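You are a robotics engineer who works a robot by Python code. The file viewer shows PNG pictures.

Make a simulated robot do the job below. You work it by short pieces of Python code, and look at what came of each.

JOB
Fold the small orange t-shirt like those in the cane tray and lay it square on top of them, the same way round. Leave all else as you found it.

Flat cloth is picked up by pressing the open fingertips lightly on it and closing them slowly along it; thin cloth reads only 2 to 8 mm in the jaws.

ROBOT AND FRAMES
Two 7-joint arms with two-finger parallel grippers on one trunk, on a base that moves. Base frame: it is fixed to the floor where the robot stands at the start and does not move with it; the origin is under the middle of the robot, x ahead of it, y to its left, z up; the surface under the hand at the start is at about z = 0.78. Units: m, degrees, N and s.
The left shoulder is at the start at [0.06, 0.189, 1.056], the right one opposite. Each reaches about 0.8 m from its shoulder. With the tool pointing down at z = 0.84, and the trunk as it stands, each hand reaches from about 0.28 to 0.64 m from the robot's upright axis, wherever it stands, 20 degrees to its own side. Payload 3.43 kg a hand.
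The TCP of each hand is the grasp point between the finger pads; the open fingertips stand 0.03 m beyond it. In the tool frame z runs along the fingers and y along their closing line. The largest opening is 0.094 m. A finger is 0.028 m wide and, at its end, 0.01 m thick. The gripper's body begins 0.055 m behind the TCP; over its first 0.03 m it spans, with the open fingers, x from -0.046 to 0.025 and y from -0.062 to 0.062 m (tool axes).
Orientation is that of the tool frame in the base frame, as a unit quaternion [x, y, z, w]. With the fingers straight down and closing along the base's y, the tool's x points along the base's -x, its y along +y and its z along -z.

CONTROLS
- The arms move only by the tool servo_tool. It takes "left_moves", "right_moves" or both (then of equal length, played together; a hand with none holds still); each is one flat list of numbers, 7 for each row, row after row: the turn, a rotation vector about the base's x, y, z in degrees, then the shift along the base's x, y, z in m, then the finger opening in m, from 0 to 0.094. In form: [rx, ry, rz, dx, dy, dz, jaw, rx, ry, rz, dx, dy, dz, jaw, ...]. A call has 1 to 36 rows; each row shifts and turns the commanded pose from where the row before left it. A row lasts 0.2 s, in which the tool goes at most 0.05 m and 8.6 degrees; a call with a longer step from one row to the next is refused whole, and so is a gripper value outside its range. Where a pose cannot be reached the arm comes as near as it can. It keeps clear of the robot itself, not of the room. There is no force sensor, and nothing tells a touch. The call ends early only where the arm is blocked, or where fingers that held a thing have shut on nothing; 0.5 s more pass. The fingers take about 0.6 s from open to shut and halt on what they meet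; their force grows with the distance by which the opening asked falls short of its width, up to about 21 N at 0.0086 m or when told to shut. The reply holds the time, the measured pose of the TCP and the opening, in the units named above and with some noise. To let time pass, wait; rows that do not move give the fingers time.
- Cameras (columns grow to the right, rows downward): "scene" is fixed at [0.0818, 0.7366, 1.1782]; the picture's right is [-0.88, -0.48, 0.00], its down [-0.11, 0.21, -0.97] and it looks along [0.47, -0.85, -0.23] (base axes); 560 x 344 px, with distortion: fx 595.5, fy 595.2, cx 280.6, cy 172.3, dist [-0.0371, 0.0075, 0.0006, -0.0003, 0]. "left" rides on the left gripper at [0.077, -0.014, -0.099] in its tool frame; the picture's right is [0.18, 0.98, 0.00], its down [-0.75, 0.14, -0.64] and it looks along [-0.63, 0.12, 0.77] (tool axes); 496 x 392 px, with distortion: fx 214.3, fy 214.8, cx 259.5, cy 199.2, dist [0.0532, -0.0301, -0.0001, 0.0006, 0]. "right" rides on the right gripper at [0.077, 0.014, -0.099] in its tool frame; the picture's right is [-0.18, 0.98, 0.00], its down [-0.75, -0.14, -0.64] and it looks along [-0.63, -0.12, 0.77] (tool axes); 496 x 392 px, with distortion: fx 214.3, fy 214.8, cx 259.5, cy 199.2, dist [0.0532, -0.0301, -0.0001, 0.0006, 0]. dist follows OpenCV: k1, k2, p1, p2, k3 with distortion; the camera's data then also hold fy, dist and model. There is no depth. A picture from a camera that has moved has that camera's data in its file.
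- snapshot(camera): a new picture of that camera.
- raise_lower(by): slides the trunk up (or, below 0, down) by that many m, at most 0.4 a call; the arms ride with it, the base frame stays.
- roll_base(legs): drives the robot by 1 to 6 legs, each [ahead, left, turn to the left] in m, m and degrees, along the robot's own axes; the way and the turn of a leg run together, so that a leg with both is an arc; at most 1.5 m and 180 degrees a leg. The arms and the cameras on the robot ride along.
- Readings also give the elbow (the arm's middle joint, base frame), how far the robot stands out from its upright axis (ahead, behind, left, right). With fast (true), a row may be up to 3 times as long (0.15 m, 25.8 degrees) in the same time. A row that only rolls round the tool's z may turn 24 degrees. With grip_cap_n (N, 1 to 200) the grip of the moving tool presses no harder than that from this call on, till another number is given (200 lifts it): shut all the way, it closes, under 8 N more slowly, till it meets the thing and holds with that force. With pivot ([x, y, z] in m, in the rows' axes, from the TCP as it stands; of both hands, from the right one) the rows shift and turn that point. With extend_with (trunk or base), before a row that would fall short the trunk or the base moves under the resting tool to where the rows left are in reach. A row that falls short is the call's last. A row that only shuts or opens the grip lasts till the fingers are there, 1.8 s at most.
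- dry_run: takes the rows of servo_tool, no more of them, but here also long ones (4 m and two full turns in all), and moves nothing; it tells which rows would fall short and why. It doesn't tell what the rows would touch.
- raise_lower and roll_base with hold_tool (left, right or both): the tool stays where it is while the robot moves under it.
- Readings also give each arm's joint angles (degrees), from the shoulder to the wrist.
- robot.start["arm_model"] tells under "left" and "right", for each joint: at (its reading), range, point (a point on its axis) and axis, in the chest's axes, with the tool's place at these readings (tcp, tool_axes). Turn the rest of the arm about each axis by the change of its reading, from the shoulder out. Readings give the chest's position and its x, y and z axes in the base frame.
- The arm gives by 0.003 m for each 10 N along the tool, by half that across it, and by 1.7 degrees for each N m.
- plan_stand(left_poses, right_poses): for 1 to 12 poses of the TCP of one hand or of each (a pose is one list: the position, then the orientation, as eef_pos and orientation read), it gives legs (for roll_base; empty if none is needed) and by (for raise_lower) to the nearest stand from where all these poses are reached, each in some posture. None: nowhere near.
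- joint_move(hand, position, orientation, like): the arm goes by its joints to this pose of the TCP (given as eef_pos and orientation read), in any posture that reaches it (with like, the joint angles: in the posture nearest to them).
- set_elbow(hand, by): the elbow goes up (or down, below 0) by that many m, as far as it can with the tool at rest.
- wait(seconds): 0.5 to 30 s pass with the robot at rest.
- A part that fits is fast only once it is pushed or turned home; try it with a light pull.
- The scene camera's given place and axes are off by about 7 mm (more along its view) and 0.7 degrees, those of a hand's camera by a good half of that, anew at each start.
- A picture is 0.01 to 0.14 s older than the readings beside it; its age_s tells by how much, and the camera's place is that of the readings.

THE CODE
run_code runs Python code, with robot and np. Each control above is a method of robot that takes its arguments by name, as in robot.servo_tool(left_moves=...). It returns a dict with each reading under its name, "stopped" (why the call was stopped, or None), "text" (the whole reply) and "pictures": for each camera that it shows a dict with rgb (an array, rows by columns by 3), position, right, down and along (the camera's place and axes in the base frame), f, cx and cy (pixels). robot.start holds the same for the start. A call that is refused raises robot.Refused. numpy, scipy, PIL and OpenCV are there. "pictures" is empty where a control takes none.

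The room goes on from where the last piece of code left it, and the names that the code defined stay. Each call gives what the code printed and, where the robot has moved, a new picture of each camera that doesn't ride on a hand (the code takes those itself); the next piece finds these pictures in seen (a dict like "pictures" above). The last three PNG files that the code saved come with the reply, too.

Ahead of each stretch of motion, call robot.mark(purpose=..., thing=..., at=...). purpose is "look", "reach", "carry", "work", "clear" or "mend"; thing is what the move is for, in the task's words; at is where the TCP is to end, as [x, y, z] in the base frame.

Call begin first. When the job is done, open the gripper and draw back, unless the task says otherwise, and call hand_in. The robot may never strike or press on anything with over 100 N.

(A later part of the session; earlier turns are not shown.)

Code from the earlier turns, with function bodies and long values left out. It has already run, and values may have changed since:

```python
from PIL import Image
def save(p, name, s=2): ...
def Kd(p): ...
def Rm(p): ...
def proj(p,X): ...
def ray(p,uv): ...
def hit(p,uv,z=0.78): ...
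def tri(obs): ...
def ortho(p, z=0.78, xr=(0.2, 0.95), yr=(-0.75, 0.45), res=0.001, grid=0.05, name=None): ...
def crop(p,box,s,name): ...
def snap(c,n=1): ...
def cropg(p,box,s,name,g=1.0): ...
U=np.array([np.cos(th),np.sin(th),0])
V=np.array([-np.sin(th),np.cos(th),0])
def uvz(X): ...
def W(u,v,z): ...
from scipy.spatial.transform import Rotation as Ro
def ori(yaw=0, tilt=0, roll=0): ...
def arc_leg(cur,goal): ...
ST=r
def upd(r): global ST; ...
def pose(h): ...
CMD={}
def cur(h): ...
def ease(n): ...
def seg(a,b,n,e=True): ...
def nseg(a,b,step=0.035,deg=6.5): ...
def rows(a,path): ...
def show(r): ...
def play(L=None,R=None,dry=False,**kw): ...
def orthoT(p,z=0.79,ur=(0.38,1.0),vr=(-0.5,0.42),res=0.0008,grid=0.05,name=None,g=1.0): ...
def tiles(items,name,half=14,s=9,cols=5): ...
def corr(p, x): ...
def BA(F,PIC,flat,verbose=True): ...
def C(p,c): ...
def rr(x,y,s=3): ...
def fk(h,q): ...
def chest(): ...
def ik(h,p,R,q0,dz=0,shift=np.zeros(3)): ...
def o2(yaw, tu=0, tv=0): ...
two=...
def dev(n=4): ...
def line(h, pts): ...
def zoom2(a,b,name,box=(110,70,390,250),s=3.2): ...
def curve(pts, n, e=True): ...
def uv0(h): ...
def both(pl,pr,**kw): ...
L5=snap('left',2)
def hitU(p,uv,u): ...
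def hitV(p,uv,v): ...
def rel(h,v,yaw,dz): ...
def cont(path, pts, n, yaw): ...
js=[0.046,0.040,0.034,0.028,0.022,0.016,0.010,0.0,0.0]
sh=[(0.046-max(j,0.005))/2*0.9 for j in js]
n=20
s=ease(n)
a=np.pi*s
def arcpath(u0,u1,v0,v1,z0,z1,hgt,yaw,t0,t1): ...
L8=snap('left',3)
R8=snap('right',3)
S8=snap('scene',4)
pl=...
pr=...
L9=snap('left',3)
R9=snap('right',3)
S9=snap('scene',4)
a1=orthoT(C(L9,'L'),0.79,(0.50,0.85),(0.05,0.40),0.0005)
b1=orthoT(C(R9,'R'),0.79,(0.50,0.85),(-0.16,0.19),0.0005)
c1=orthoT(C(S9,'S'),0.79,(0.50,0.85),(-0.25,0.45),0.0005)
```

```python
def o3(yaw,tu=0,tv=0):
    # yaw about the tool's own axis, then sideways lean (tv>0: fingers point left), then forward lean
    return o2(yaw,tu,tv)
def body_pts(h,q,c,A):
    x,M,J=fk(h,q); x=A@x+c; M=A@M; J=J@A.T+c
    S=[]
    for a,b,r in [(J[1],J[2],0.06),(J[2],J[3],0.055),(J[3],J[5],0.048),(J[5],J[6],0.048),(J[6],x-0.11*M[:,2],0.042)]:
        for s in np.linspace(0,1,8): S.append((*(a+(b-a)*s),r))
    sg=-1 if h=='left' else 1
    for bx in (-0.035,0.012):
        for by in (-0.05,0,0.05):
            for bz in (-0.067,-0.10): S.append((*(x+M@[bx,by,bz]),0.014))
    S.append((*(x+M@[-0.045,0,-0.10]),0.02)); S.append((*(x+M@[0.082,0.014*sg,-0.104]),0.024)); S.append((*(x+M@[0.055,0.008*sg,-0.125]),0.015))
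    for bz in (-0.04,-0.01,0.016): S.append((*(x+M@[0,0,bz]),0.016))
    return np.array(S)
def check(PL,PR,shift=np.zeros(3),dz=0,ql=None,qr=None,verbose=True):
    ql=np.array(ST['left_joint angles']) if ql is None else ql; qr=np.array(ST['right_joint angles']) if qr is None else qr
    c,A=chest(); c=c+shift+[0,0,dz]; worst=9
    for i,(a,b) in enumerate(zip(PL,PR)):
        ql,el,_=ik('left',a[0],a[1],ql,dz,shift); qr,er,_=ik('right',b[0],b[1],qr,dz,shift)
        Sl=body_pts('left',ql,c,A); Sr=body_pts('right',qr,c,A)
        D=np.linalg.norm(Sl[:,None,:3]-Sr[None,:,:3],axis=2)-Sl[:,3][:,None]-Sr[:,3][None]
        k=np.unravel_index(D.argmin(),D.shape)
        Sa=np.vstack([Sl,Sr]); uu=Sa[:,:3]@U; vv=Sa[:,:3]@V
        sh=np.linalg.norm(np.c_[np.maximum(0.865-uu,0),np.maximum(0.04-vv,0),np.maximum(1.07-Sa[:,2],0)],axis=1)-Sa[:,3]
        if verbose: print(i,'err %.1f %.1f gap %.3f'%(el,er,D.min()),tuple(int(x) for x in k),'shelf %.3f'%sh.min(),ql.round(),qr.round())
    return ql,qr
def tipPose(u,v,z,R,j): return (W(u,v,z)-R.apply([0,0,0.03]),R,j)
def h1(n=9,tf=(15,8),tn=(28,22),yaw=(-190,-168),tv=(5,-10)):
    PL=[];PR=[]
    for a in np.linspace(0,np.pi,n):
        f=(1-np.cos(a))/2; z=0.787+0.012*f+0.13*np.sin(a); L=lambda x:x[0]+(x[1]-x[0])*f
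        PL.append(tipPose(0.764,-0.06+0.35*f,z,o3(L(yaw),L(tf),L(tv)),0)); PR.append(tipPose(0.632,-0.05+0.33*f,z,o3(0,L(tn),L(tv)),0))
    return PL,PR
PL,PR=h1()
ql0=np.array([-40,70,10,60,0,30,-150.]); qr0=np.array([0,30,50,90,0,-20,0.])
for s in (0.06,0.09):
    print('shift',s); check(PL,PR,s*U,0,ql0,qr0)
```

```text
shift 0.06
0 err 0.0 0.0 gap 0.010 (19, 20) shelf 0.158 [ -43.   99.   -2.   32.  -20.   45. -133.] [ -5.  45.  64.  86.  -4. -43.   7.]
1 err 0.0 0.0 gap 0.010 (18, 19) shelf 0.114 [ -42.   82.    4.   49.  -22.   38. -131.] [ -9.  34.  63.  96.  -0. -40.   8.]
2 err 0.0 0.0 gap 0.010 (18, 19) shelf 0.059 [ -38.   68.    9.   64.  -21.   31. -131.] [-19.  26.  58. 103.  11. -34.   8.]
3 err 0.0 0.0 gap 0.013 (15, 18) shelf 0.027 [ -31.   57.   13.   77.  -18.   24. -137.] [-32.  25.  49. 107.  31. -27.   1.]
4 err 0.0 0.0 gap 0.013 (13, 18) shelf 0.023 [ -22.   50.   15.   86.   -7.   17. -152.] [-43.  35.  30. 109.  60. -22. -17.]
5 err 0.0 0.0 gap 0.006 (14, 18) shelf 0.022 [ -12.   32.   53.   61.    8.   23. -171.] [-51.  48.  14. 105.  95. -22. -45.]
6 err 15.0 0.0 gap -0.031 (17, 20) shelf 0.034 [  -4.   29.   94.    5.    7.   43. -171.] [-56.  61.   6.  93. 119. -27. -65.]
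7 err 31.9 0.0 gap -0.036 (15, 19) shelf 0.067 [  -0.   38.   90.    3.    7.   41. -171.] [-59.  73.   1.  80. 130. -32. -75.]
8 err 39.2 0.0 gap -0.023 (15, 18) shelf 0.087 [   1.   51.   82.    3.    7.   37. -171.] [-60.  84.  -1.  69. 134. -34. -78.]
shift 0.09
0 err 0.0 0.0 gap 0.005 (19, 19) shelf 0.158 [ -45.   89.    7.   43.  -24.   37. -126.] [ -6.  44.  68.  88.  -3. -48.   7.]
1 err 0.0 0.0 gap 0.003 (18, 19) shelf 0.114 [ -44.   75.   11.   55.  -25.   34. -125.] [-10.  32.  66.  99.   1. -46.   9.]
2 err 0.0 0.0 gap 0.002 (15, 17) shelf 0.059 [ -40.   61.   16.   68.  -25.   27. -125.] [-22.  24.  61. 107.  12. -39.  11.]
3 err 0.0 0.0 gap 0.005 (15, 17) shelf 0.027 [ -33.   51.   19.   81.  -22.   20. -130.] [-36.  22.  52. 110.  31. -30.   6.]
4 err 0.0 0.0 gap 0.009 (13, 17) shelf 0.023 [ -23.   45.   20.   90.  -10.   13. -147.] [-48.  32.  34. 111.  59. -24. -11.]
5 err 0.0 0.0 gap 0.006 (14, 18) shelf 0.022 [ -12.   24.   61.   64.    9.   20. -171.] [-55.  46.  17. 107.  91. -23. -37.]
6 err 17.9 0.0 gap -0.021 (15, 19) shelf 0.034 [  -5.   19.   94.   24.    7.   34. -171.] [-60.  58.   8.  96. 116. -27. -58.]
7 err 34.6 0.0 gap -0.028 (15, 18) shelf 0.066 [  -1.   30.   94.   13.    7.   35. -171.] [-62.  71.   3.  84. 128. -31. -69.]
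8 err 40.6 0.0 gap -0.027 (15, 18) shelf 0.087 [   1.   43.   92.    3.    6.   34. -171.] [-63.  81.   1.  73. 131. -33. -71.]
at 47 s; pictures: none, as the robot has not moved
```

```python
import time
def h1b(far='left',n=9,tf=(15,8),tn=(28,22),yf=(-180,-155),yn=(0,0),tv=(0,0),hgt=0.13,uf=0.766,un=0.628):
    PF=[];PN=[]
    for a in np.linspace(0,np.pi,n):
        f=(1-np.cos(a))/2; z=0.787+0.012*f+hgt*np.sin(a); L=lambda x:x[0]+(x[1]-x[0])*f
        PF.append(tipPose(uf,-0.06+0.35*f,z,o3(L(yf),L(tf),L(tv)),0.05)); PN.append(tipPose(un,-0.05+0.33*f,z,o3(L(yn),L(tn),L(tv)),0.05))
    return (PF,PN) if far=='left' else (PN,PF)
def drytest(PL,PR,sh,far='left'):
    mv=lambda P:[(p-sh,R,j) for p,R,j in P]
    PL=mv(PL);PR=mv(PR); up=np.array([0,0,0.06])
    a=(PL[0][0]+up,PL[0][1],0.05); b=(PR[0][0]+up,PR[0][1],0.05)
    if far=='left':
        pl=[cur('left')]*2+seg(cur('left'),a,4,False); pr=seg(cur('right'),b,3,False)+[b]*3
    else:
        pl=[cur('left')]*2+seg(cur('left'),a,4,False); pr=seg(cur('right'),b,3,False)+[b]*3
    try:
        d=robot.dry_run(left_moves=rows(cur('left'),pl+PL),right_moves=rows(cur('right'),pr+PR))
        return d['text']
    except Exception as e: return 'refused '+str(e)
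t0=time.time()
for name,kw,sh in [
 ('A',dict(),(0.075,0,0)),
 ('B',dict(),(0.075,0,-0.1)),
 ('C',dict(yf=(0,0),tf=(15,5),tn=(40,35)),(0.075,0,0)),
 ('D',dict(yf=(0,0),tf=(15,5),tn=(40,35)),(0.075,0,-0.1)),
 ('E',dict(far='right',yf=(155,180),tf=(5,15),tn=(22,28)),(0.075,0,-0.05)),
 ]:
    PL,PR=h1b(**kw); print(name,drytest(PL,PR,W(*sh),kw.get('far','left')),'\n',time.time()-t0)
```

```text
A left hand would fall short: row 15 (row 15: the arm would meet the other arm; short by 0.044 m and 0.0 degrees; another posture of the arm reaches the last pose; with extend_with the robot looks for a place from which the rows are in reach) 
 0.49042630195617676
B every row is in reach 
 0.882758617401123
C left hand would fall short: row 7, 8 (row 7: the arm would meet the other arm; short by 0.036 m and 0.0 degrees; another posture of the arm reaches the last pose; with extend_with the robot looks for a place from which the rows are in reach)
right hand would fall short: row 2, 3, 4, 5, 6, 7, 8, 9, 10, 11, 12, 13, 14, 15 (row 2: joint 3 at its end (1 is at the shoulder); short by 0.04 m and 15.0 degrees; another posture of the arm reaches the last pose; with extend_with the robot looks for a place from which the rows are in reach) 
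 1.5493321418762207
D right hand would fall short: row 2, 3, 4, 5, 6, 7, 8, 9, 10, 11, 12, 13, 14, 15 (row 2: joint 3 at its end (1 is at the shoulder); short by 0.03 m and 11.0 degrees; another posture of the arm reaches the last pose; with extend_with the robot looks for a place from which the rows are in reach) 
 1.9953484535217285
E every row is in reach 
 2.410834312438965
at 47 s; pictures: scene
```

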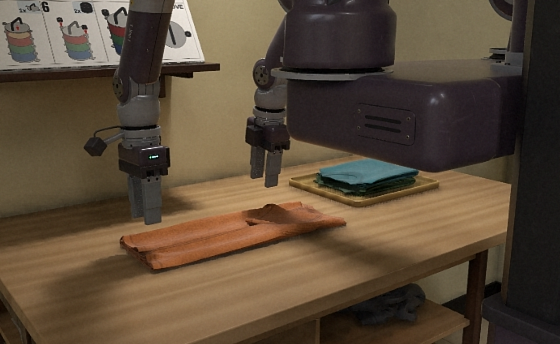

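```python
def h2(far='left',n=9,tf=(8,15),tn=(22,22),yf=(-165,-190),tv=(-3,10),hgt=0.125,uf=0.763,un=0.635):
    PF=[];PN=[]
    for a in np.linspace(0,np.pi,n):
        f=(1-np.cos(a))/2; z=0.786+0.014*f+hgt*np.sin(a); L=lambda x:x[0]+(x[1]-x[0])*f
        PF.append(tipPose(uf,0.31-0.39*f,z,o3(L(yf),L(tf),L(tv)),0.05)); PN.append(tipPose(un,0.31-0.39*f,z,o3(0,L(tn),L(tv)),0.05))
    # regrip and lift
    for v,z in [(-0.09,0.786),(-0.04,0.90),(-0.04,1.03)]:
        PF.append(tipPose(uf,v,z,o3(yf[1],tf[1],tv[1]),0.07)); PN.append(tipPose(un,v,z,o3(0,tn[1],tv[1]),0.07))
    return (PF,PN) if far=='left' else (PN,PF)
def short(t): return t.replace('; another posture of the arm reaches the last pose','').replace('; with extend_with the robot looks for a place from which the rows are in reach','').replace('\n',' | ')[:330]
for far,yf in (('left',(-165,-185)),('right',(190,165))):
  for dz in (0,-0.05,-0.10,-0.15):
    for tf,tn in (((10,15),(20,20)),((15,15),(28,28))):
        if far=='right': tf=tf[::-1]
        PL,PR=h2(far=far,yf=yf,tf=tf,tn=tn); print(far,dz,tf,tn,short(drytest(PL,PR,W(0.075,0,dz),far)))
```

```text
left 0 (10, 15) (20, 20) left hand would fall short: row 6, 7, 14, 15, 16, 17 (row 6: the arm would meet the other arm; short by 0.001 m and 5.0 degrees; the last pose is in reach with the trunk moved by -0.25 m) | right hand would fall short: row 13, 14, 15, 16, 17, 18 (row 13: joint 3 at its end (1 is at the shoulder); short by 0.065 m and 2.0 degrees
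left 0 (15, 15) (28, 28) left hand would fall short: row 6, 7, 8, 14, 15, 16, 17 (row 6: joint 7 at its end (1 is at the shoulder); short by 0.001 m and 5.0 degrees; the last pose is in reach with the trunk moved by -0.25 m) | right hand would fall short: row 13, 14, 15, 16, 17, 18 (row 13: joint 3, 7 at its end (1 is at the shoulder); short by 0.071 m 
left -0.05 (10, 15) (20, 20) left hand would fall short: row 6, 7, 16, 18 (row 6: joint 7 at its end (1 is at the shoulder); short by 0.003 m and 5.0 degrees; the last pose is in reach with the trunk moved by -0.2 m)
left -0.05 (15, 15) (28, 28) left hand would fall short: row 6, 7, 8, 14, 15, 16, 17, 18 (row 6: joint 7 at its end (1 is at the shoulder); short by 0.004 m and 6.0 degrees; the last pose is in reach with the trunk moved by -0.2 m) | right hand would fall short: row 13, 14, 15, 16, 17, 18 (row 13: joint 2, 7 at its end (1 is at the shoulder); short by 0.057
left -0.1 (10, 15) (20, 20) left hand would fall short: row 6, 16, 18 (row 6: joint 7 at its end (1 is at the shoulder); short by 0.007 m and 5.0 degrees; the last pose is in reach with the trunk moved by -0.15 m)
left -0.1 (15, 15) (28, 28) left hand would fall short: row 3, 6, 7, 8, 15, 16, 18 (row 3: the arm would meet the other arm; short by 0.004 m and 3.0 degrees; the last pose is in reach with the trunk moved by -0.15 m) | right hand would fall short: row 13, 14, 15, 16, 17, 18 (row 13: joint 2, 7 at its end (1 is at the shoulder); short by 0.047 m and 2.0 de
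left -0.15 (10, 15) (20, 20) left hand would fall short: row 6, 7, 16, 17, 18 (row 6: joint 7 at its end (1 is at the shoulder); short by 0.005 m and 2.0 degrees; the last pose is in reach with the trunk moved by -0.1 m) | right hand would fall short: row 3, 18 (row 3: the arm would meet the other arm; short by 0.022 m and 5.0 degrees)
left -0.15 (15, 15) (28, 28) left hand would fall short: row 6, 7, 15, 16, 17, 18 (row 6: joint 7 at its end (1 is at the shoulder); short by 0.01 m and 5.0 degrees; the last pose is in reach with the trunk moved by -0.1 m) | right hand would fall short: row 3, 13, 14, 15, 16, 17, 18 (row 3: the arm would meet the other arm; short by 0.022 m and 5.0 degrees
right 0 (15, 10) (20, 20) left hand would fall short: row 9, 10, 11, 12, 13, 14, 17 (row 9: joint 3, 5 at its end (1 is at the shoulder); short by 0.031 m and 2.0 degrees; the last pose is in reach with the trunk moved by -0.35 m) | right hand would fall short: row 3, 4, 5, 7, 13, 14, 15, 16, 17 (row 3: the arm would meet the other arm; short by 0.08 m a
right 0 (15, 15) (28, 28) left hand would fall short: row 7, 8, 9, 10, 11, 12, 13, 14, 15, 16, 17, 18 (row 7: joint 3, 5, 7 at its end (1 is at the shoulder); short by 0.051 m and 1.0 degrees; the last pose is in reach with the trunk moved by -0.35 m) | right hand would fall short: row 3, 4, 5, 7, 13, 14, 15, 16, 17, 18 (row 3: the arm would meet the oth
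right -0.05 (15, 10) (20, 20) left hand would fall short: row 9, 10, 14 (row 9: joint 3, 5 at its end (1 is at the shoulder); short by 0.018 m and 1.0 degrees; the last pose is in reach with the trunk moved by -0.3 m) | right hand would fall short: row 3, 4, 5, 14, 15, 16, 17 (row 3: the arm would meet the other arm; short by 0.084 m and 26.0 degrees)
right -0.05 (15, 15) (28, 28) left hand would fall short: row 8, 9, 10, 11, 12, 13, 14, 15, 16, 17, 18 (row 8: joint 3, 5, 7 at its end (1 is at the shoulder); short by 0.047 m and 1.0 degrees; the last pose is in reach with the trunk moved by -0.3 m) | right hand would fall short: row 3, 4, 14, 15, 16, 17, 18 (row 3: the arm would meet the other arm; short 
right -0.1 (15, 10) (20, 20) left hand would fall short: row 14 (row 14: the arm would meet the other arm; short by 0.05 m and 1.0 degrees; the last pose is in reach with the trunk moved by -0.25 m) | right hand would fall short: row 3, 4, 5, 14, 15, 16, 17 (row 3: the arm would meet the other arm; short by 0.1 m and 30.0 degrees)
right -0.1 (15, 15) (28, 28) left hand would fall short: row 9, 10, 11, 12, 13, 14, 15, 16, 17, 18 (row 9: joint 2, 5 at its end (1 is at the shoulder); short by 0.049 m and 2.0 degrees; the last pose is in reach with the trunk moved by -0.25 m) | right hand would fall short: row 3, 4, 14, 15, 16, 17 (row 3: the arm would meet the other arm; short by 0.099 
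right -0.15 (15, 10) (20, 20) left hand would fall short: row 14 (row 14: the arm would meet the other arm; short by 0.05 m and 1.0 degrees; the last pose is in reach with the trunk moved by -0.2 m) | right hand would fall short: row 3, 4, 5, 14, 15, 16, 17 (row 3: the arm would meet the other arm; short by 0.105 m and 30.0 degrees)
right -0.15 (15, 15) (28, 28) left hand would fall short: row 9, 10, 11, 12, 13, 14, 15, 16, 17, 18 (row 9: joint 2, 5 at its end (1 is at the shoulder); short by 0.041 m and 2.0 degrees; the last pose is in reach with the trunk moved by -0.2 m) | right hand would fall short: row 3, 4, 14, 15, 16, 17 (row 3: the arm would meet the other arm; short by 0.105 m
at 47 s; pictures: scene
```

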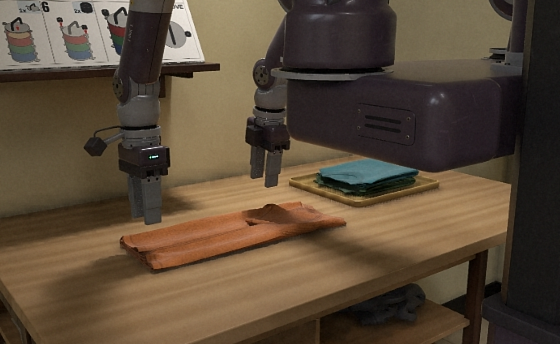

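```python
def h2c(tf=(10,18),tn=(20,20),yf=(-160,-185),tv=(-3,7),hgt=0.125,uf=0.763,un=0.635,n=9,lift=True):
    PF=[];PN=[]
    for a in np.linspace(0,np.pi,n):
        f=(1-np.cos(a))/2; z=0.786+0.014*f+hgt*np.sin(a); L=lambda x:x[0]+(x[1]-x[0])*f
        PF.append(tipPose(uf,0.31-0.39*f,z,o3(L(yf),L(tf),L(tv)),0.05)); PN.append(tipPose(un,0.31-0.39*f,z,o3(0,L(tn),L(tv)),0.05))
    for v,z,e,t in [(-0.10,0.81,0,1),(-0.095,0.786,0,1),(-0.04,0.88,3,0.3),(-0.02,0.98,7,0)]:
        PF.append(tipPose(uf,v,z,o3(yf[1],tf[1]+e,tv[1]*t),0.07)); PN.append(tipPose(un,v,z,o3(0,tn[1]+e,tv[1]*t),0.07))
    return PF,PN
import itertools
for du,dv,dz in itertools.product((0.075,0.09),(0.0,-0.03),(-0.07,-0.10,-0.125)):
    PL,PR=h2c(); print(du,dv,dz,short(drytest(PL,PR,W(du,dv,dz)))[:260])
```

```text
0.075 0.0 -0.07 every row is in reach
0.075 0.0 -0.1 every row is in reach
0.075 0.0 -0.125 right hand would fall short: row 3 (row 3: the arm would meet the other arm; short by 0.007 m and 2.0 degrees)
0.075 -0.03 -0.07 left hand would fall short: row 7, 8 (row 7: the arm would meet the other arm; short by 0.038 m and 1.0 degrees; the last pose is in reach with the trunk moved by -0.25 m)
0.075 -0.03 -0.1 left hand would fall short: row 6, 7 (row 6: joint 7 at its end (1 is at the shoulder); short by 0.007 m and 5.0 degrees; the last pose is in reach with the trunk moved by -0.2 m) | right hand would fall short: row 3 (row 3: the arm would meet the other arm; s
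0.075 -0.03 -0.125 left hand would fall short: row 6, 7, 8 (row 6: joint 7 at its end (1 is at the shoulder); short by 0.003 m and 2.0 degrees; the last pose is in reach with the trunk moved by -0.15 m) | right hand would fall short: row 3 (row 3: the arm would meet the other ar
0.09 0.0 -0.07 left hand would fall short: row 15, 16, 17 (row 15: the arm would meet the other arm; short by 0.025 m and 1.0 degrees; the last pose is in reach with the trunk moved by -0.25 m) | right hand would fall short: row 13, 14, 15, 16, 17, 18 (row 13: joint 2 at its
0.09 0.0 -0.1 left hand would fall short: row 3 (row 3: the arm would meet the other arm; short by 0.01 m and 7.0 degrees; the last pose is in reach with the trunk moved by -0.2 m)
0.09 0.0 -0.125 right hand would fall short: row 3 (row 3: the arm would meet the other arm; short by 0.022 m and 5.0 degrees)
0.09 -0.03 -0.07 left hand would fall short: row 7 (row 7: joint 3, 7 at its end (1 is at the shoulder); short by 0.04 m and 1.0 degrees; the last pose is in reach with the trunk moved by -0.25 m) | right hand would fall short: row 13, 14, 15, 16, 17, 18 (row 13: joint 2 at it
0.09 -0.03 -0.1 left hand would fall short: row 6, 7 (row 6: joint 7 at its end (1 is at the shoulder); short by 0.007 m and 4.0 degrees; the last pose is in reach with the trunk moved by -0.2 m) | right hand would fall short: row 3, 14, 15, 16, 17, 18 (row 3: the arm would m
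0.09 -0.03 -0.125 left hand would fall short: row 6, 7, 8 (row 6: joint 7 at its end (1 is at the shoulder); short by 0.003 m and 2.0 degrees; the last pose is in reach with the trunk moved by -0.2 m) | right hand would fall short: row 3 (row 3: the arm would meet the other arm
at 47 s; pictures: scene
```

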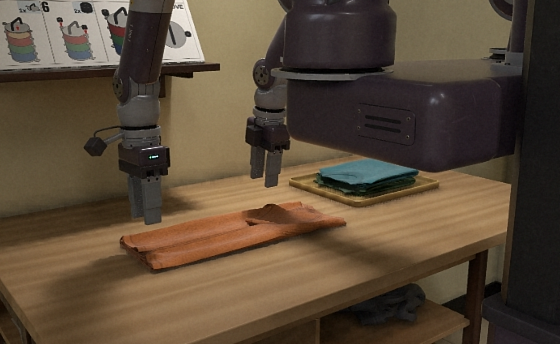

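```python
def fingers(R,j):
    # lowest corner (relative to the TCP) of the finger on the +v side and on the -v side, and their pad-tip centres
    out={}
    for s in (1,-1):
        c=R.apply([[x,s*(j/2+y),0.03] for x in (-0.013,0.013) for y in (0.0,0.008)])
        side=1 if (R.apply([0,s,0])@V)>0 else -1
        out[side]=(c[:,2].min(),R.apply([0,s*j/2,0.03]))
    return out
for nm,R in (('far',o3(-160,10,-3)),('near',o3(0,20,-6)),('far2',o3(-185,18,9)),('near2',o3(0,20,9))):
    for j in (0.05,0.03,0.005):
        f=fingers(R,j); print(nm,j,'diff(+v - -v)',round(f[1][0]-f[-1][0],4),'low',round(min(f[1][0],f[-1][0]),4))
TAB={'left':0.778,'right':0.781}
def grip(h,R,j,inner,u,v,thick,press=0.0025):
    # inner: side (+1/-1 along v) of the finger that rests on the cloth; its pad tip stays at (u,v)
    f=fingers(R,max(j,0.006)); p=W(u,v,0)-f[inner][1]
    p[2]=max(TAB[h]-f[-inner][0],TAB[h]+thick-f[inner][0])-press
    return (p,R,j)
RF0=o3(-160,10,-3); RN0=o3(0,20,-6)
gl=grip('left',RF0,0.05,-1,0.765,0.298,0.0045); gr=grip('right',RN0,0.05,-1,0.637,0.301,0.0045)
print(uvz(gl[0]),uvz(gr[0]))
SH=W(0.075,0.005,-0.095); up=np.array([0,0,0.055])
al=(gl[0]+up-SH,RF0,0.05); ar=(gr[0]+up-SH,RN0,0.05)
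n=16
APL=seg(cur('left'),al,n)
c=curve([uv0('right'),(0.66,0.05,0.93),(0.57,0.17,0.96),uvz(ar[0])[0]],n); rs=seg(cur('right'),ar,n)
APR=[(W(*x),r_[1],r_[2]) for x,r_ in zip(c,rs)]; APR[-1]=ar
PL,PR=h2c(tv=(-5,8)); mv=lambda P:[(p-SH,R,j) for p,R,j in P]
print(robot.dry_run(left_moves=rows(cur('left'),APL+mv([gl]+PL)),right_moves=rows(cur('right'),APR+mv([gr]+PR)))['text'])
```

```text
far 0.05 diff(+v - -v) -0.0063 low -0.035
far 0.03 diff(+v - -v) -0.0041 low -0.0339
far 0.005 diff(+v - -v) -0.0014 low -0.0325
near 0.05 diff(+v - -v) -0.0057 low -0.0357
near 0.03 diff(+v - -v) -0.0037 low -0.0347
near 0.005 diff(+v - -v) -0.0013 low -0.0335
far2 0.05 diff(+v - -v) 0.0102 low -0.0378
far2 0.03 diff(+v - -v) 0.0067 low -0.036
far2 0.005 diff(+v - -v) 0.0023 low -0.0339
near2 0.05 diff(+v - -v) 0.0085 low -0.0371
near2 0.03 diff(+v - -v) 0.0056 low -0.0357
near2 0.005 diff(+v - -v) 0.0019 low -0.0338
[[0.752 0.323 0.81 ]] [[0.628 0.329 0.814]]
left hand would fall short: row 17, 18, 19 (row 17: the arm would meet the other arm; short by 0.047 m and 1.0 degrees; the last pose is in reach with the trunk moved by -0.2 m; with extend_with the robot looks for a place from which the rows are in reach)
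at 47 s; pictures: scene
```

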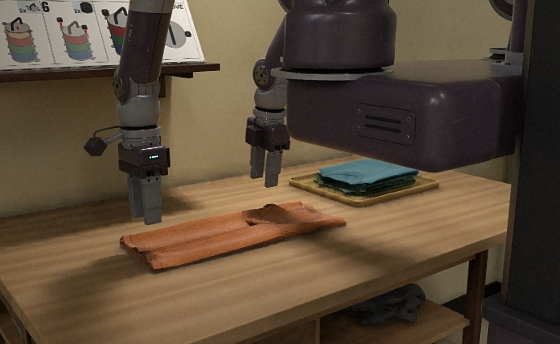

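```python
def build(du,dv,dz,tn0,tf0,ln=-5.5,yf0=-160):
    lf=-6+np.degrees(np.sin(np.radians(tf0))*np.sin(np.radians(180+yf0)))
    RF=o3(yf0,tf0,lf); RN=o3(0,tn0,ln)
    gl=grip('left',RF,0.05,-1,0.767,0.298,0.0045); gr=grip('right',RN,0.05,-1,0.636,0.301,0.0045)
    SH=W(du,dv,dz)
    al=(gl[0]+up-SH,RF,0.05); ar=(gr[0]+up-SH,RN,0.05); n=16
    APL=seg(cur('left'),al,n)
    c=curve([uv0('right'),(0.66,0.05,0.93),(0.57,0.17,0.96),uvz(ar[0])[0]],n); rs=seg(cur('right'),ar,n)
    APR=[(W(*x),r_[1],r_[2]) for x,r_ in zip(c,rs)]; APR[-1]=ar
    PL,PR=h2c(tv=(-4,8),tn=(tn0,20),tf=(tf0,18),yf=(yf0,-185)); mv=lambda P:[(p-SH,R,j) for p,R,j in P]
    t=robot.dry_run(left_moves=rows(cur('left'),APL+mv([gl]+PL)),right_moves=rows(cur('right'),APR+mv([gr]+PR)))['text']
    return t,APL,APR,gl,gr,SH
for du,dv,dz,tn0,tf0 in itertools.product((0.075,),(0.005,0.025),(-0.095,-0.125),(20,27),(5,10)):
    print(du,dv,dz,tn0,tf0,short(build(du,dv,dz,tn0,tf0)[0])[:200])
```

```text
0.075 0.005 -0.095 20 5 left hand would fall short: row 17 (row 17: the arm would meet the other arm; short by 0.041 m and 1.0 degrees; the last pose is in reach with the trunk moved by -0.2 m)
0.075 0.005 -0.095 20 10 left hand would fall short: row 17, 18, 19 (row 17: the arm would meet the other arm; short by 0.032 m and 0.0 degrees; the last pose is in reach with the trunk moved by -0.2 m)
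0.075 0.005 -0.095 27 5 every row is in reach
0.075 0.005 -0.095 27 10 every row is in reach
0.075 0.005 -0.125 20 5 left hand would fall short: row 17 (row 17: the arm would meet the other arm; short by 0.034 m and 0.0 degrees; the last pose is in reach with the trunk moved by -0.15 m)
0.075 0.005 -0.125 20 10 left hand would fall short: row 17, 18 (row 17: the arm would meet the other arm; short by 0.023 m and 0.0 degrees; the last pose is in reach with the trunk moved by -0.15 m)
0.075 0.005 -0.125 27 5 every row is in reach
0.075 0.005 -0.125 27 10 every row is in reach
0.075 0.025 -0.095 20 5 left hand would fall short: row 27, 28 (row 27: joint 6 at its end (1 is at the shoulder); short by 0.013 m and 0.0 degrees; the last pose is in reach with the trunk moved by -0.2 m)
0.075 0.025 -0.095 20 10 left hand would fall short: row 27, 28 (row 27: joint 6 at its end (1 is at the shoulder); short by 0.013 m and 0.0 degrees; the last pose is in reach with the trunk moved by -0.2 m)
0.075 0.025 -0.095 27 5 left hand would fall short: row 27, 28 (row 27: joint 6 at its end (1 is at the shoulder); short by 0.013 m and 0.0 degrees; the last pose is in reach with the trunk moved by -0.2 m)
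0.075 0.025 -0.095 27 10 left hand would fall short: row 27, 28 (row 27: joint 6 at its end (1 is at the shoulder); short by 0.013 m and 0.0 degrees; the last pose is in reach with the trunk moved by -0.2 m)
0.075 0.025 -0.125 20 5 left hand would fall short: row 27, 28 (row 27: joint 6 at its end (1 is at the shoulder); short by 0.017 m and 0.0 degrees; the last pose is in reach with the trunk moved by -0.15 m)
0.075 0.025 -0.125 20 10 left hand would fall short: row 27, 28 (row 27: joint 6 at its end (1 is at the shoulder); short by 0.017 m and 0.0 degrees; the last pose is in reach with the trunk moved by -0.15 m)
0.075 0.025 -0.125 27 5 left hand would fall short: row 27, 28 (row 27: joint 6 at its end (1 is at the shoulder); short by 0.017 m and 0.0 degrees; the last pose is in reach with the trunk moved by -0.15 m)
0.075 0.025 -0.125 27 10 left hand would fall short: row 27, 28 (row 27: joint 6 at its end (1 is at the shoulder); short by 0.017 m and 0.0 degrees; the last pose is in reach with the trunk moved by -0.15 m)
at 47 s; pictures: scene
```

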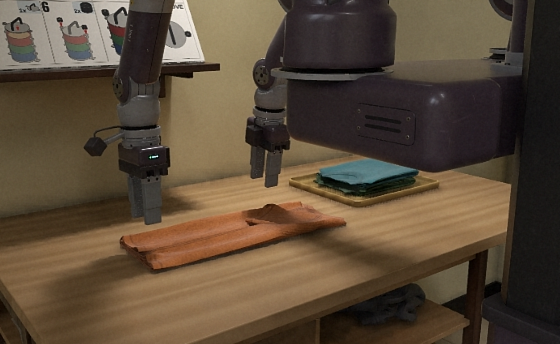

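```python
print('column front',uvz(hit(C(L5,'L'),rr(585,550,1.8),0.25)),'base front',uvz(hit(C(L5,'L'),rr(457,560,1.8),0.25)))
t,APL,APR,gl,gr,SH=build(0.075,0.005,-0.10,26,6); print(t)
if 'every row' in t:
    robot.mark(purpose='reach',thing='small orange t-shirt (both hem corners)',at=list(gl[0]))
    play(APL,APR)
    keep=dict(CMD)
    r=upd(robot.roll_base(legs=[[0.075,0.005,0.0]])); show(r); print(r['robot x, y, heading'],uvz(np.array(list(r['robot x, y, heading'][:2])+[0])))
    if not r['stopped']:
        r=upd(robot.raise_lower(by=-0.10)); show(r)
    CMD.clear()
    L10=snap('left',3);R10=snap('right',3);S10=snap('scene',2)
    two(L10,R10,'h.png',1.8)
    a1=orthoT(C(L10,'L'),0.788,(0.50,0.85),(0.10,0.45),0.0005); b1=orthoT(C(R10,'R'),0.788,(0.50,0.85),(0.10,0.45),0.0005)
    Image.fromarray(np.hstack([a1,b1])).save('o1.png')
```

```text
column front [[0.079 0.096 0.25 ]] base front [[0.37  0.175 0.25 ]]
every row is in reach
left [0.6812 0.3199 0.965 ] zaxis [ 0.098 -0.066 -0.993] open 0.0503 q [6.0, 28.4, 48.7, 68.9, 9.0, 28.9, -173.7]
right [0.5497 0.3252 0.97  ] zaxis [ 0.44  -0.092 -0.893] open 0.0496 q [-63.7, 40.5, 52.7, 39.3, -36.8, 46.7, 90.6]
t 51.1 stopped None chest z 1.2338
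left [0.7547 0.3261 0.9656] zaxis [ 0.099 -0.068 -0.993] open 0.0503 q [6.0, 28.1, 49.2, 68.6, 9.0, 29.1, -173.7]
right [0.6228 0.3315 0.9707] zaxis [ 0.438 -0.094 -0.894] open 0.0496 q [-63.7, 40.5, 52.6, 39.3, -36.6, 46.9, 90.4]
t 52.8 stopped None chest z 1.2335
[0.2763, -0.0101, -23.8] [[0.257 0.103 0.   ]]
left [0.7553 0.326  0.8664] zaxis [ 0.099 -0.068 -0.993] open 0.0503 q [6.0, 28.2, 49.9, 67.6, 8.9, 29.4, -173.6]
right [0.623  0.3308 0.8712] zaxis [ 0.436 -0.092 -0.895] open 0.0496 q [-63.7, 40.7, 53.1, 38.5, -36.5, 47.0, 90.2]
t 54.5 stopped None chest z 1.1359
at 54 s; pictures: scene, h.png, o1.png
```

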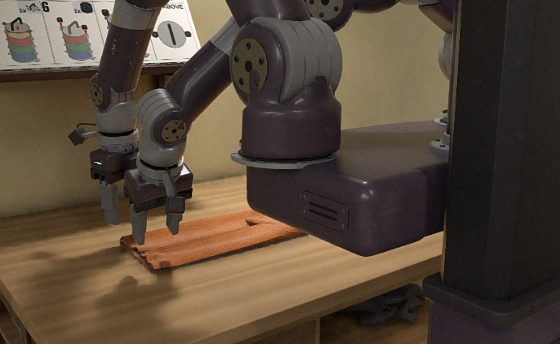

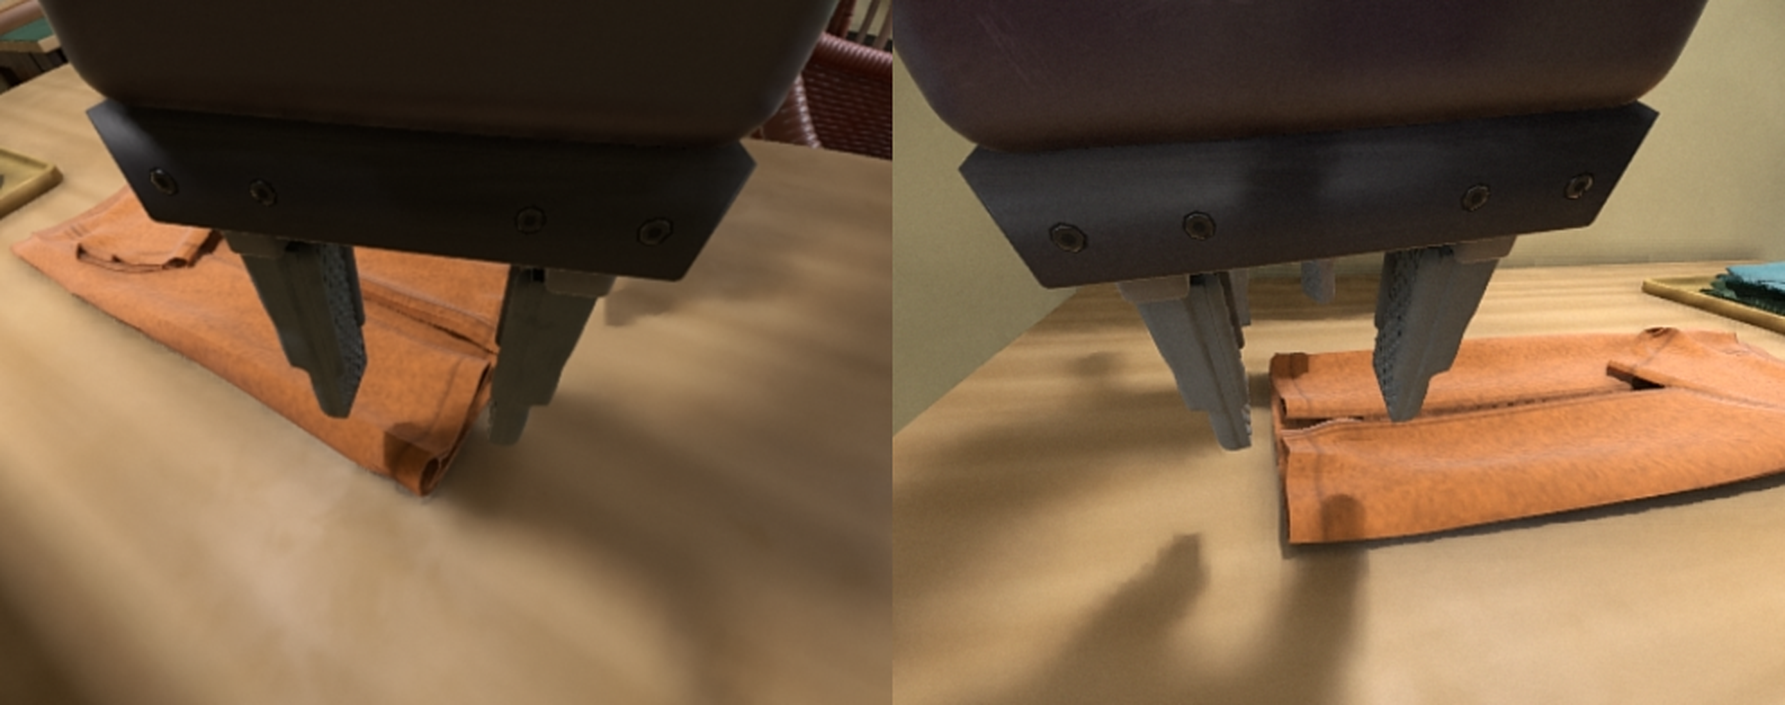

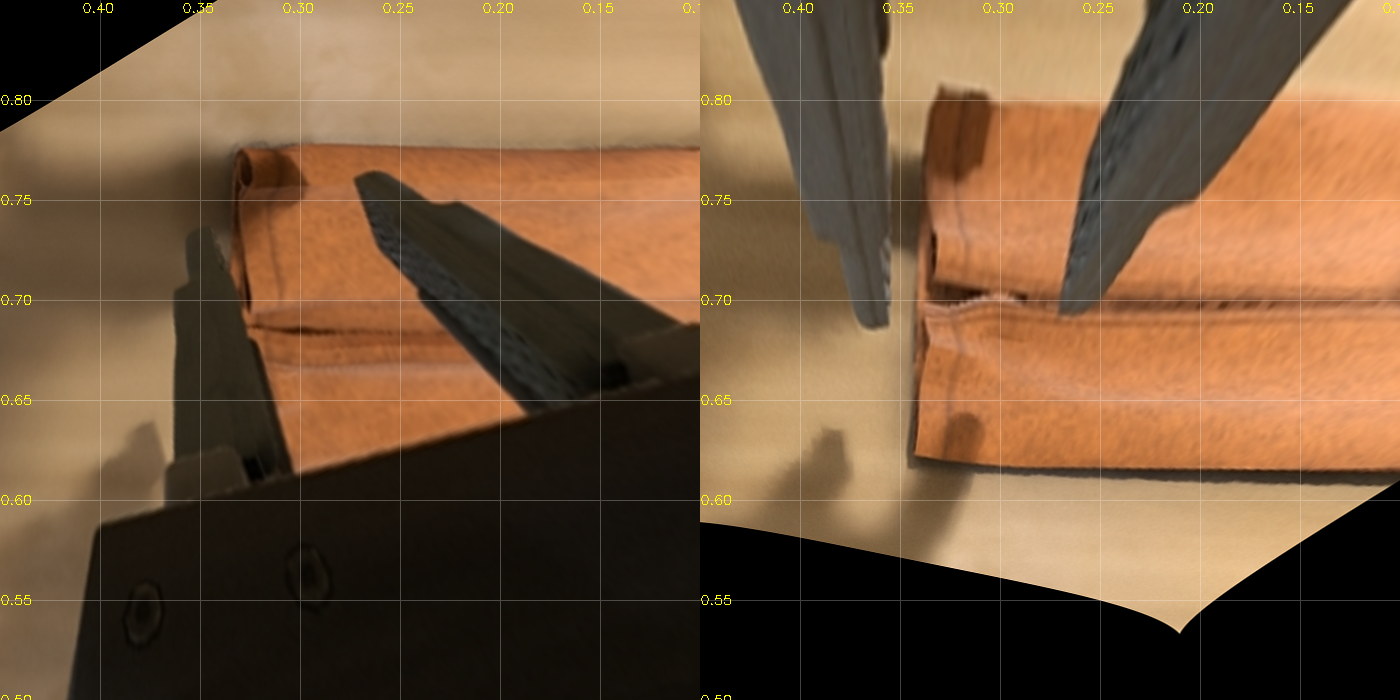

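```python
RF0=gl[1]; RN0=gr[1]
CMD['left']=(pose('left')[0],pose('left')[1],0.05); CMD['right']=(pose('right')[0],pose('right')[1],0.05)
GL=(0.764,0.299); GR=(0.641,0.307)
gl=grip('left',RF0,0.05,-1,*GL,0.0045); gr=grip('right',RN0,0.05,-1,*GR,0.0045)
b0=dev(1)
def down(h,g):
    m=(g[0]+np.array([0,0,0.018]),g[1],g[2]); return seg(cur(h),m,2,False)+seg(m,g,3,False)
both(down('left',gl),down('right',gr)); dev(1)
zoom2(snap('left',2),snap('right',2),'z.png')
```

```text
dev mm (u,v,z,sd) {'left': array([0.1, 1.8, 0.9, 0. ]), 'right': array([-1.1,  0.1,  1. ,  0. ])}
left [0.7519 0.3241 0.8123] zaxis [ 0.107 -0.063 -0.992] open 0.0507 q [5.9, 29.5, 69.5, 45.5, 8.5, 29.9, -173.5]
right [0.6292 0.3353 0.8186] zaxis [ 0.442 -0.086 -0.893] open 0.0485 q [-63.2, 52.0, 50.1, 32.5, -38.2, 44.5, 92.2]
t 55.9 stopped None chest z 1.1366
dev mm (u,v,z,sd) {'left': array([-1. ,  0.9,  3.7,  0. ]), 'right': array([-1.3, -0.5,  5.4,  0. ])}
at 56 s; pictures: scene, z.png
```

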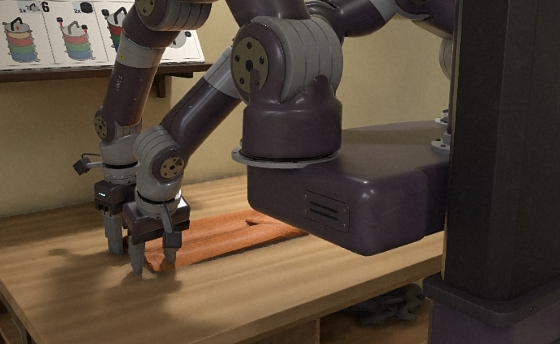

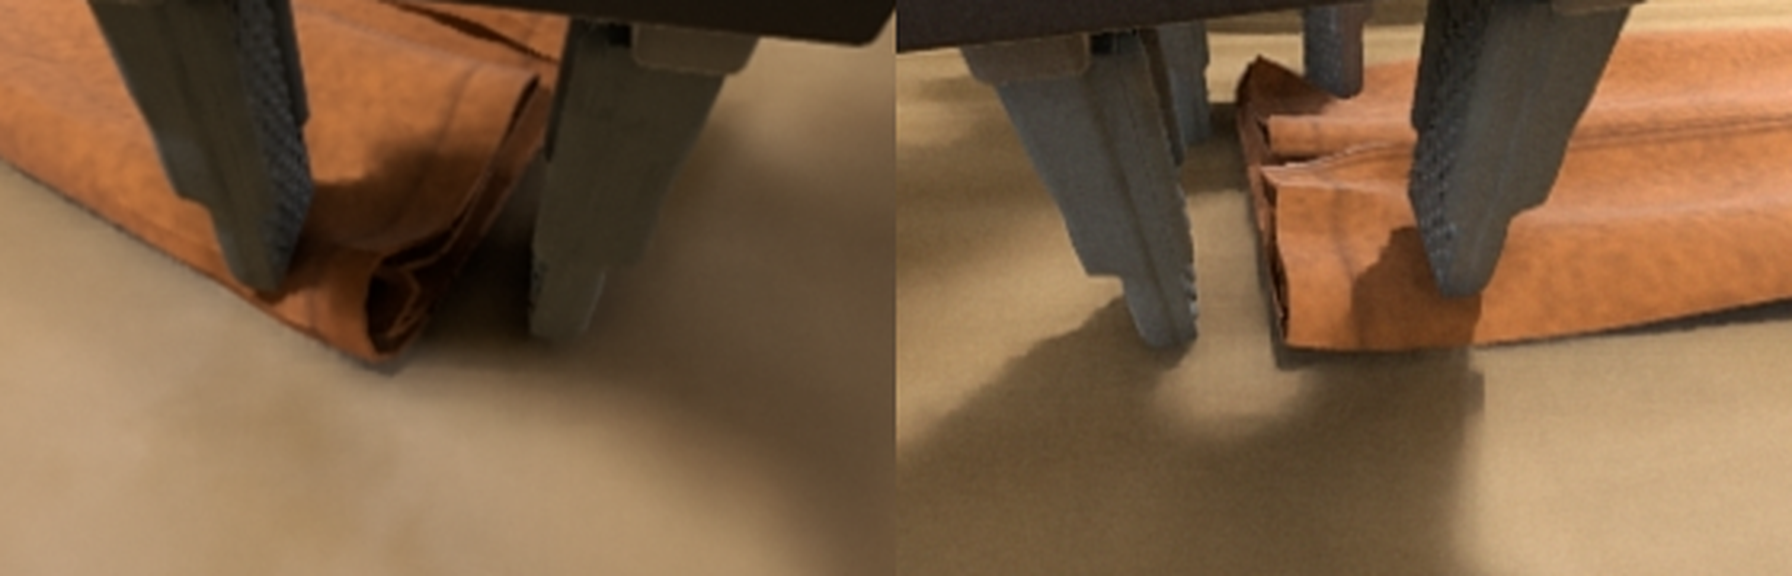

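```python
TAB['right']=0.7828
js=[0.044,0.038,0.032,0.026,0.020,0.014,0.0,0.0]
pl=[grip('left',RF0,j,-1,*GL,0.0045) for j in js]; pr=[grip('right',RN0,j,-1,*GR,0.0045) for j in js]
both(pl,pr); dev(1)
zoom2(snap('left',2),snap('right',2),'z.png')
```

```text
left [0.7592 0.304  0.8117] zaxis [ 0.101 -0.069 -0.992] open 0.0061 q [3.1, 30.7, 68.3, 44.6, 8.2, 31.0, -170.2]
right [0.6284 0.3147 0.8185] zaxis [ 0.442 -0.095 -0.892] open 0.0049 q [-62.2, 46.6, 55.2, 36.0, -40.5, 42.1, 94.2]
t 57.5 stopped None chest z 1.136
dev mm (u,v,z,sd) {'left': array([-0.6,  2.3,  2.2,  0. ]), 'right': array([-1. ,  1.1,  2. ,  0. ])}
at 58 s; pictures: scene, z.png
```

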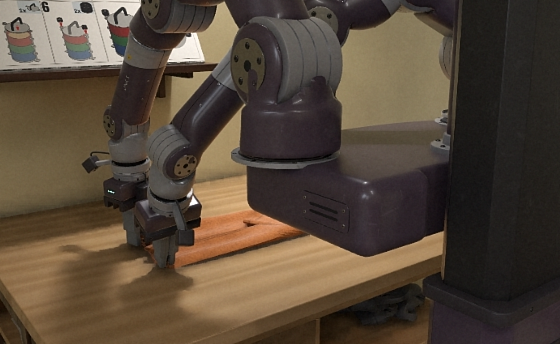

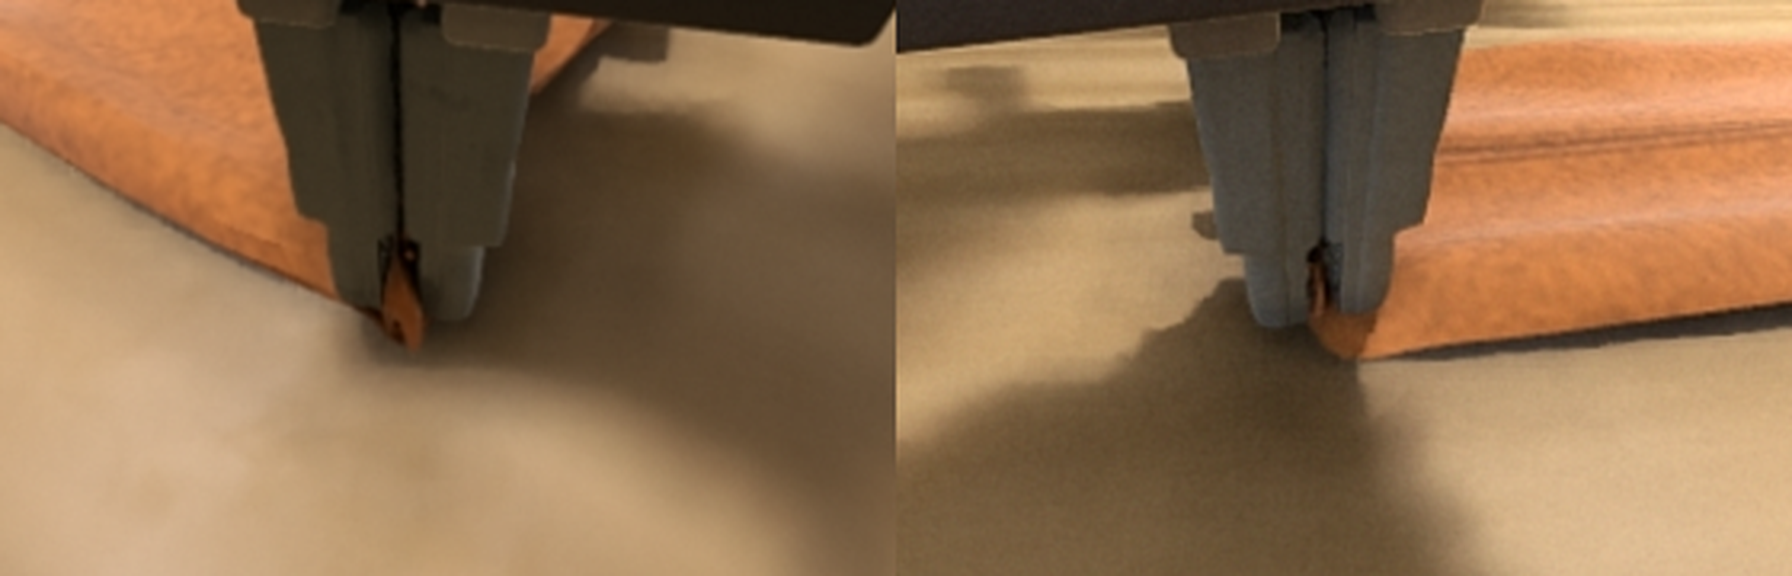

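```python
def tipof(h):
    p,R,_=cur(h); t=p+R.apply([0,0,0.03]); return np.array([t@U,t@V,t[2]])
def arc2(h,end,R1,hgt,n):
    t0=tipof(h); R0_=cur(h)[1]; d=(R1*R0_.inv()).as_rotvec(); out=[]
    for a_ in np.pi*ease(n):
        f=(1-np.cos(a_))/2; t=t0+(np.array(end)-t0)*f; R=Ro.from_rotvec(d*f)*R0_
        out.append(tipPose(t[0],t[1],t[2]+hgt*np.sin(a_),R,0))
    return out
print(tipof('left'),tipof('right'))
RF1=o3(-183,17,8); RN1=o3(0,21,8)
pl=arc2('left',(0.762,-0.073,0.803),RF1,0.125,26); pr=arc2('right',(0.639,-0.068,0.809),RN1,0.125,26)
robot.mark(purpose='work',thing='small orange t-shirt: fold the hem up to the collar',at=list(pl[-1][0]))
r=both(pl,pr)
if r:
    L11=snap('left',3);R11=snap('right',3);S11=snap('scene',3)
    two(L11,R11,'h.png',1.8)
    a1=orthoT(C(L11,'L'),0.79,(0.50,0.85),(-0.2,0.2),0.0005); b1=orthoT(C(R11,'R'),0.79,(0.50,0.85),(-0.2,0.2),0.0005)
    Image.fromarray(np.hstack([a1,b1])).save('o1.png'); cropg(S11,(80,130,460,310),4,'s.png',0.8)
```

```text
[0.76299987 0.30181238 0.78067172] [0.64112605 0.30998619 0.79024039]
left [ 0.7521 -0.0787  0.8305] zaxis [ 0.292  0.142 -0.946] open 0.0047 q [-47.1, 70.6, 18.3, 37.7, -23.8, 50.1, -120.0]
right [ 0.6287 -0.0741  0.836 ] zaxis [ 0.356  0.14  -0.924] open 0.0046 q [4.3, -3.9, 85.3, 87.8, -44.6, -13.6, 40.1]
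t 63.4 stopped None chest z 1.1376
at 68 s; pictures: scene, h.png, o1.png, s.png
```

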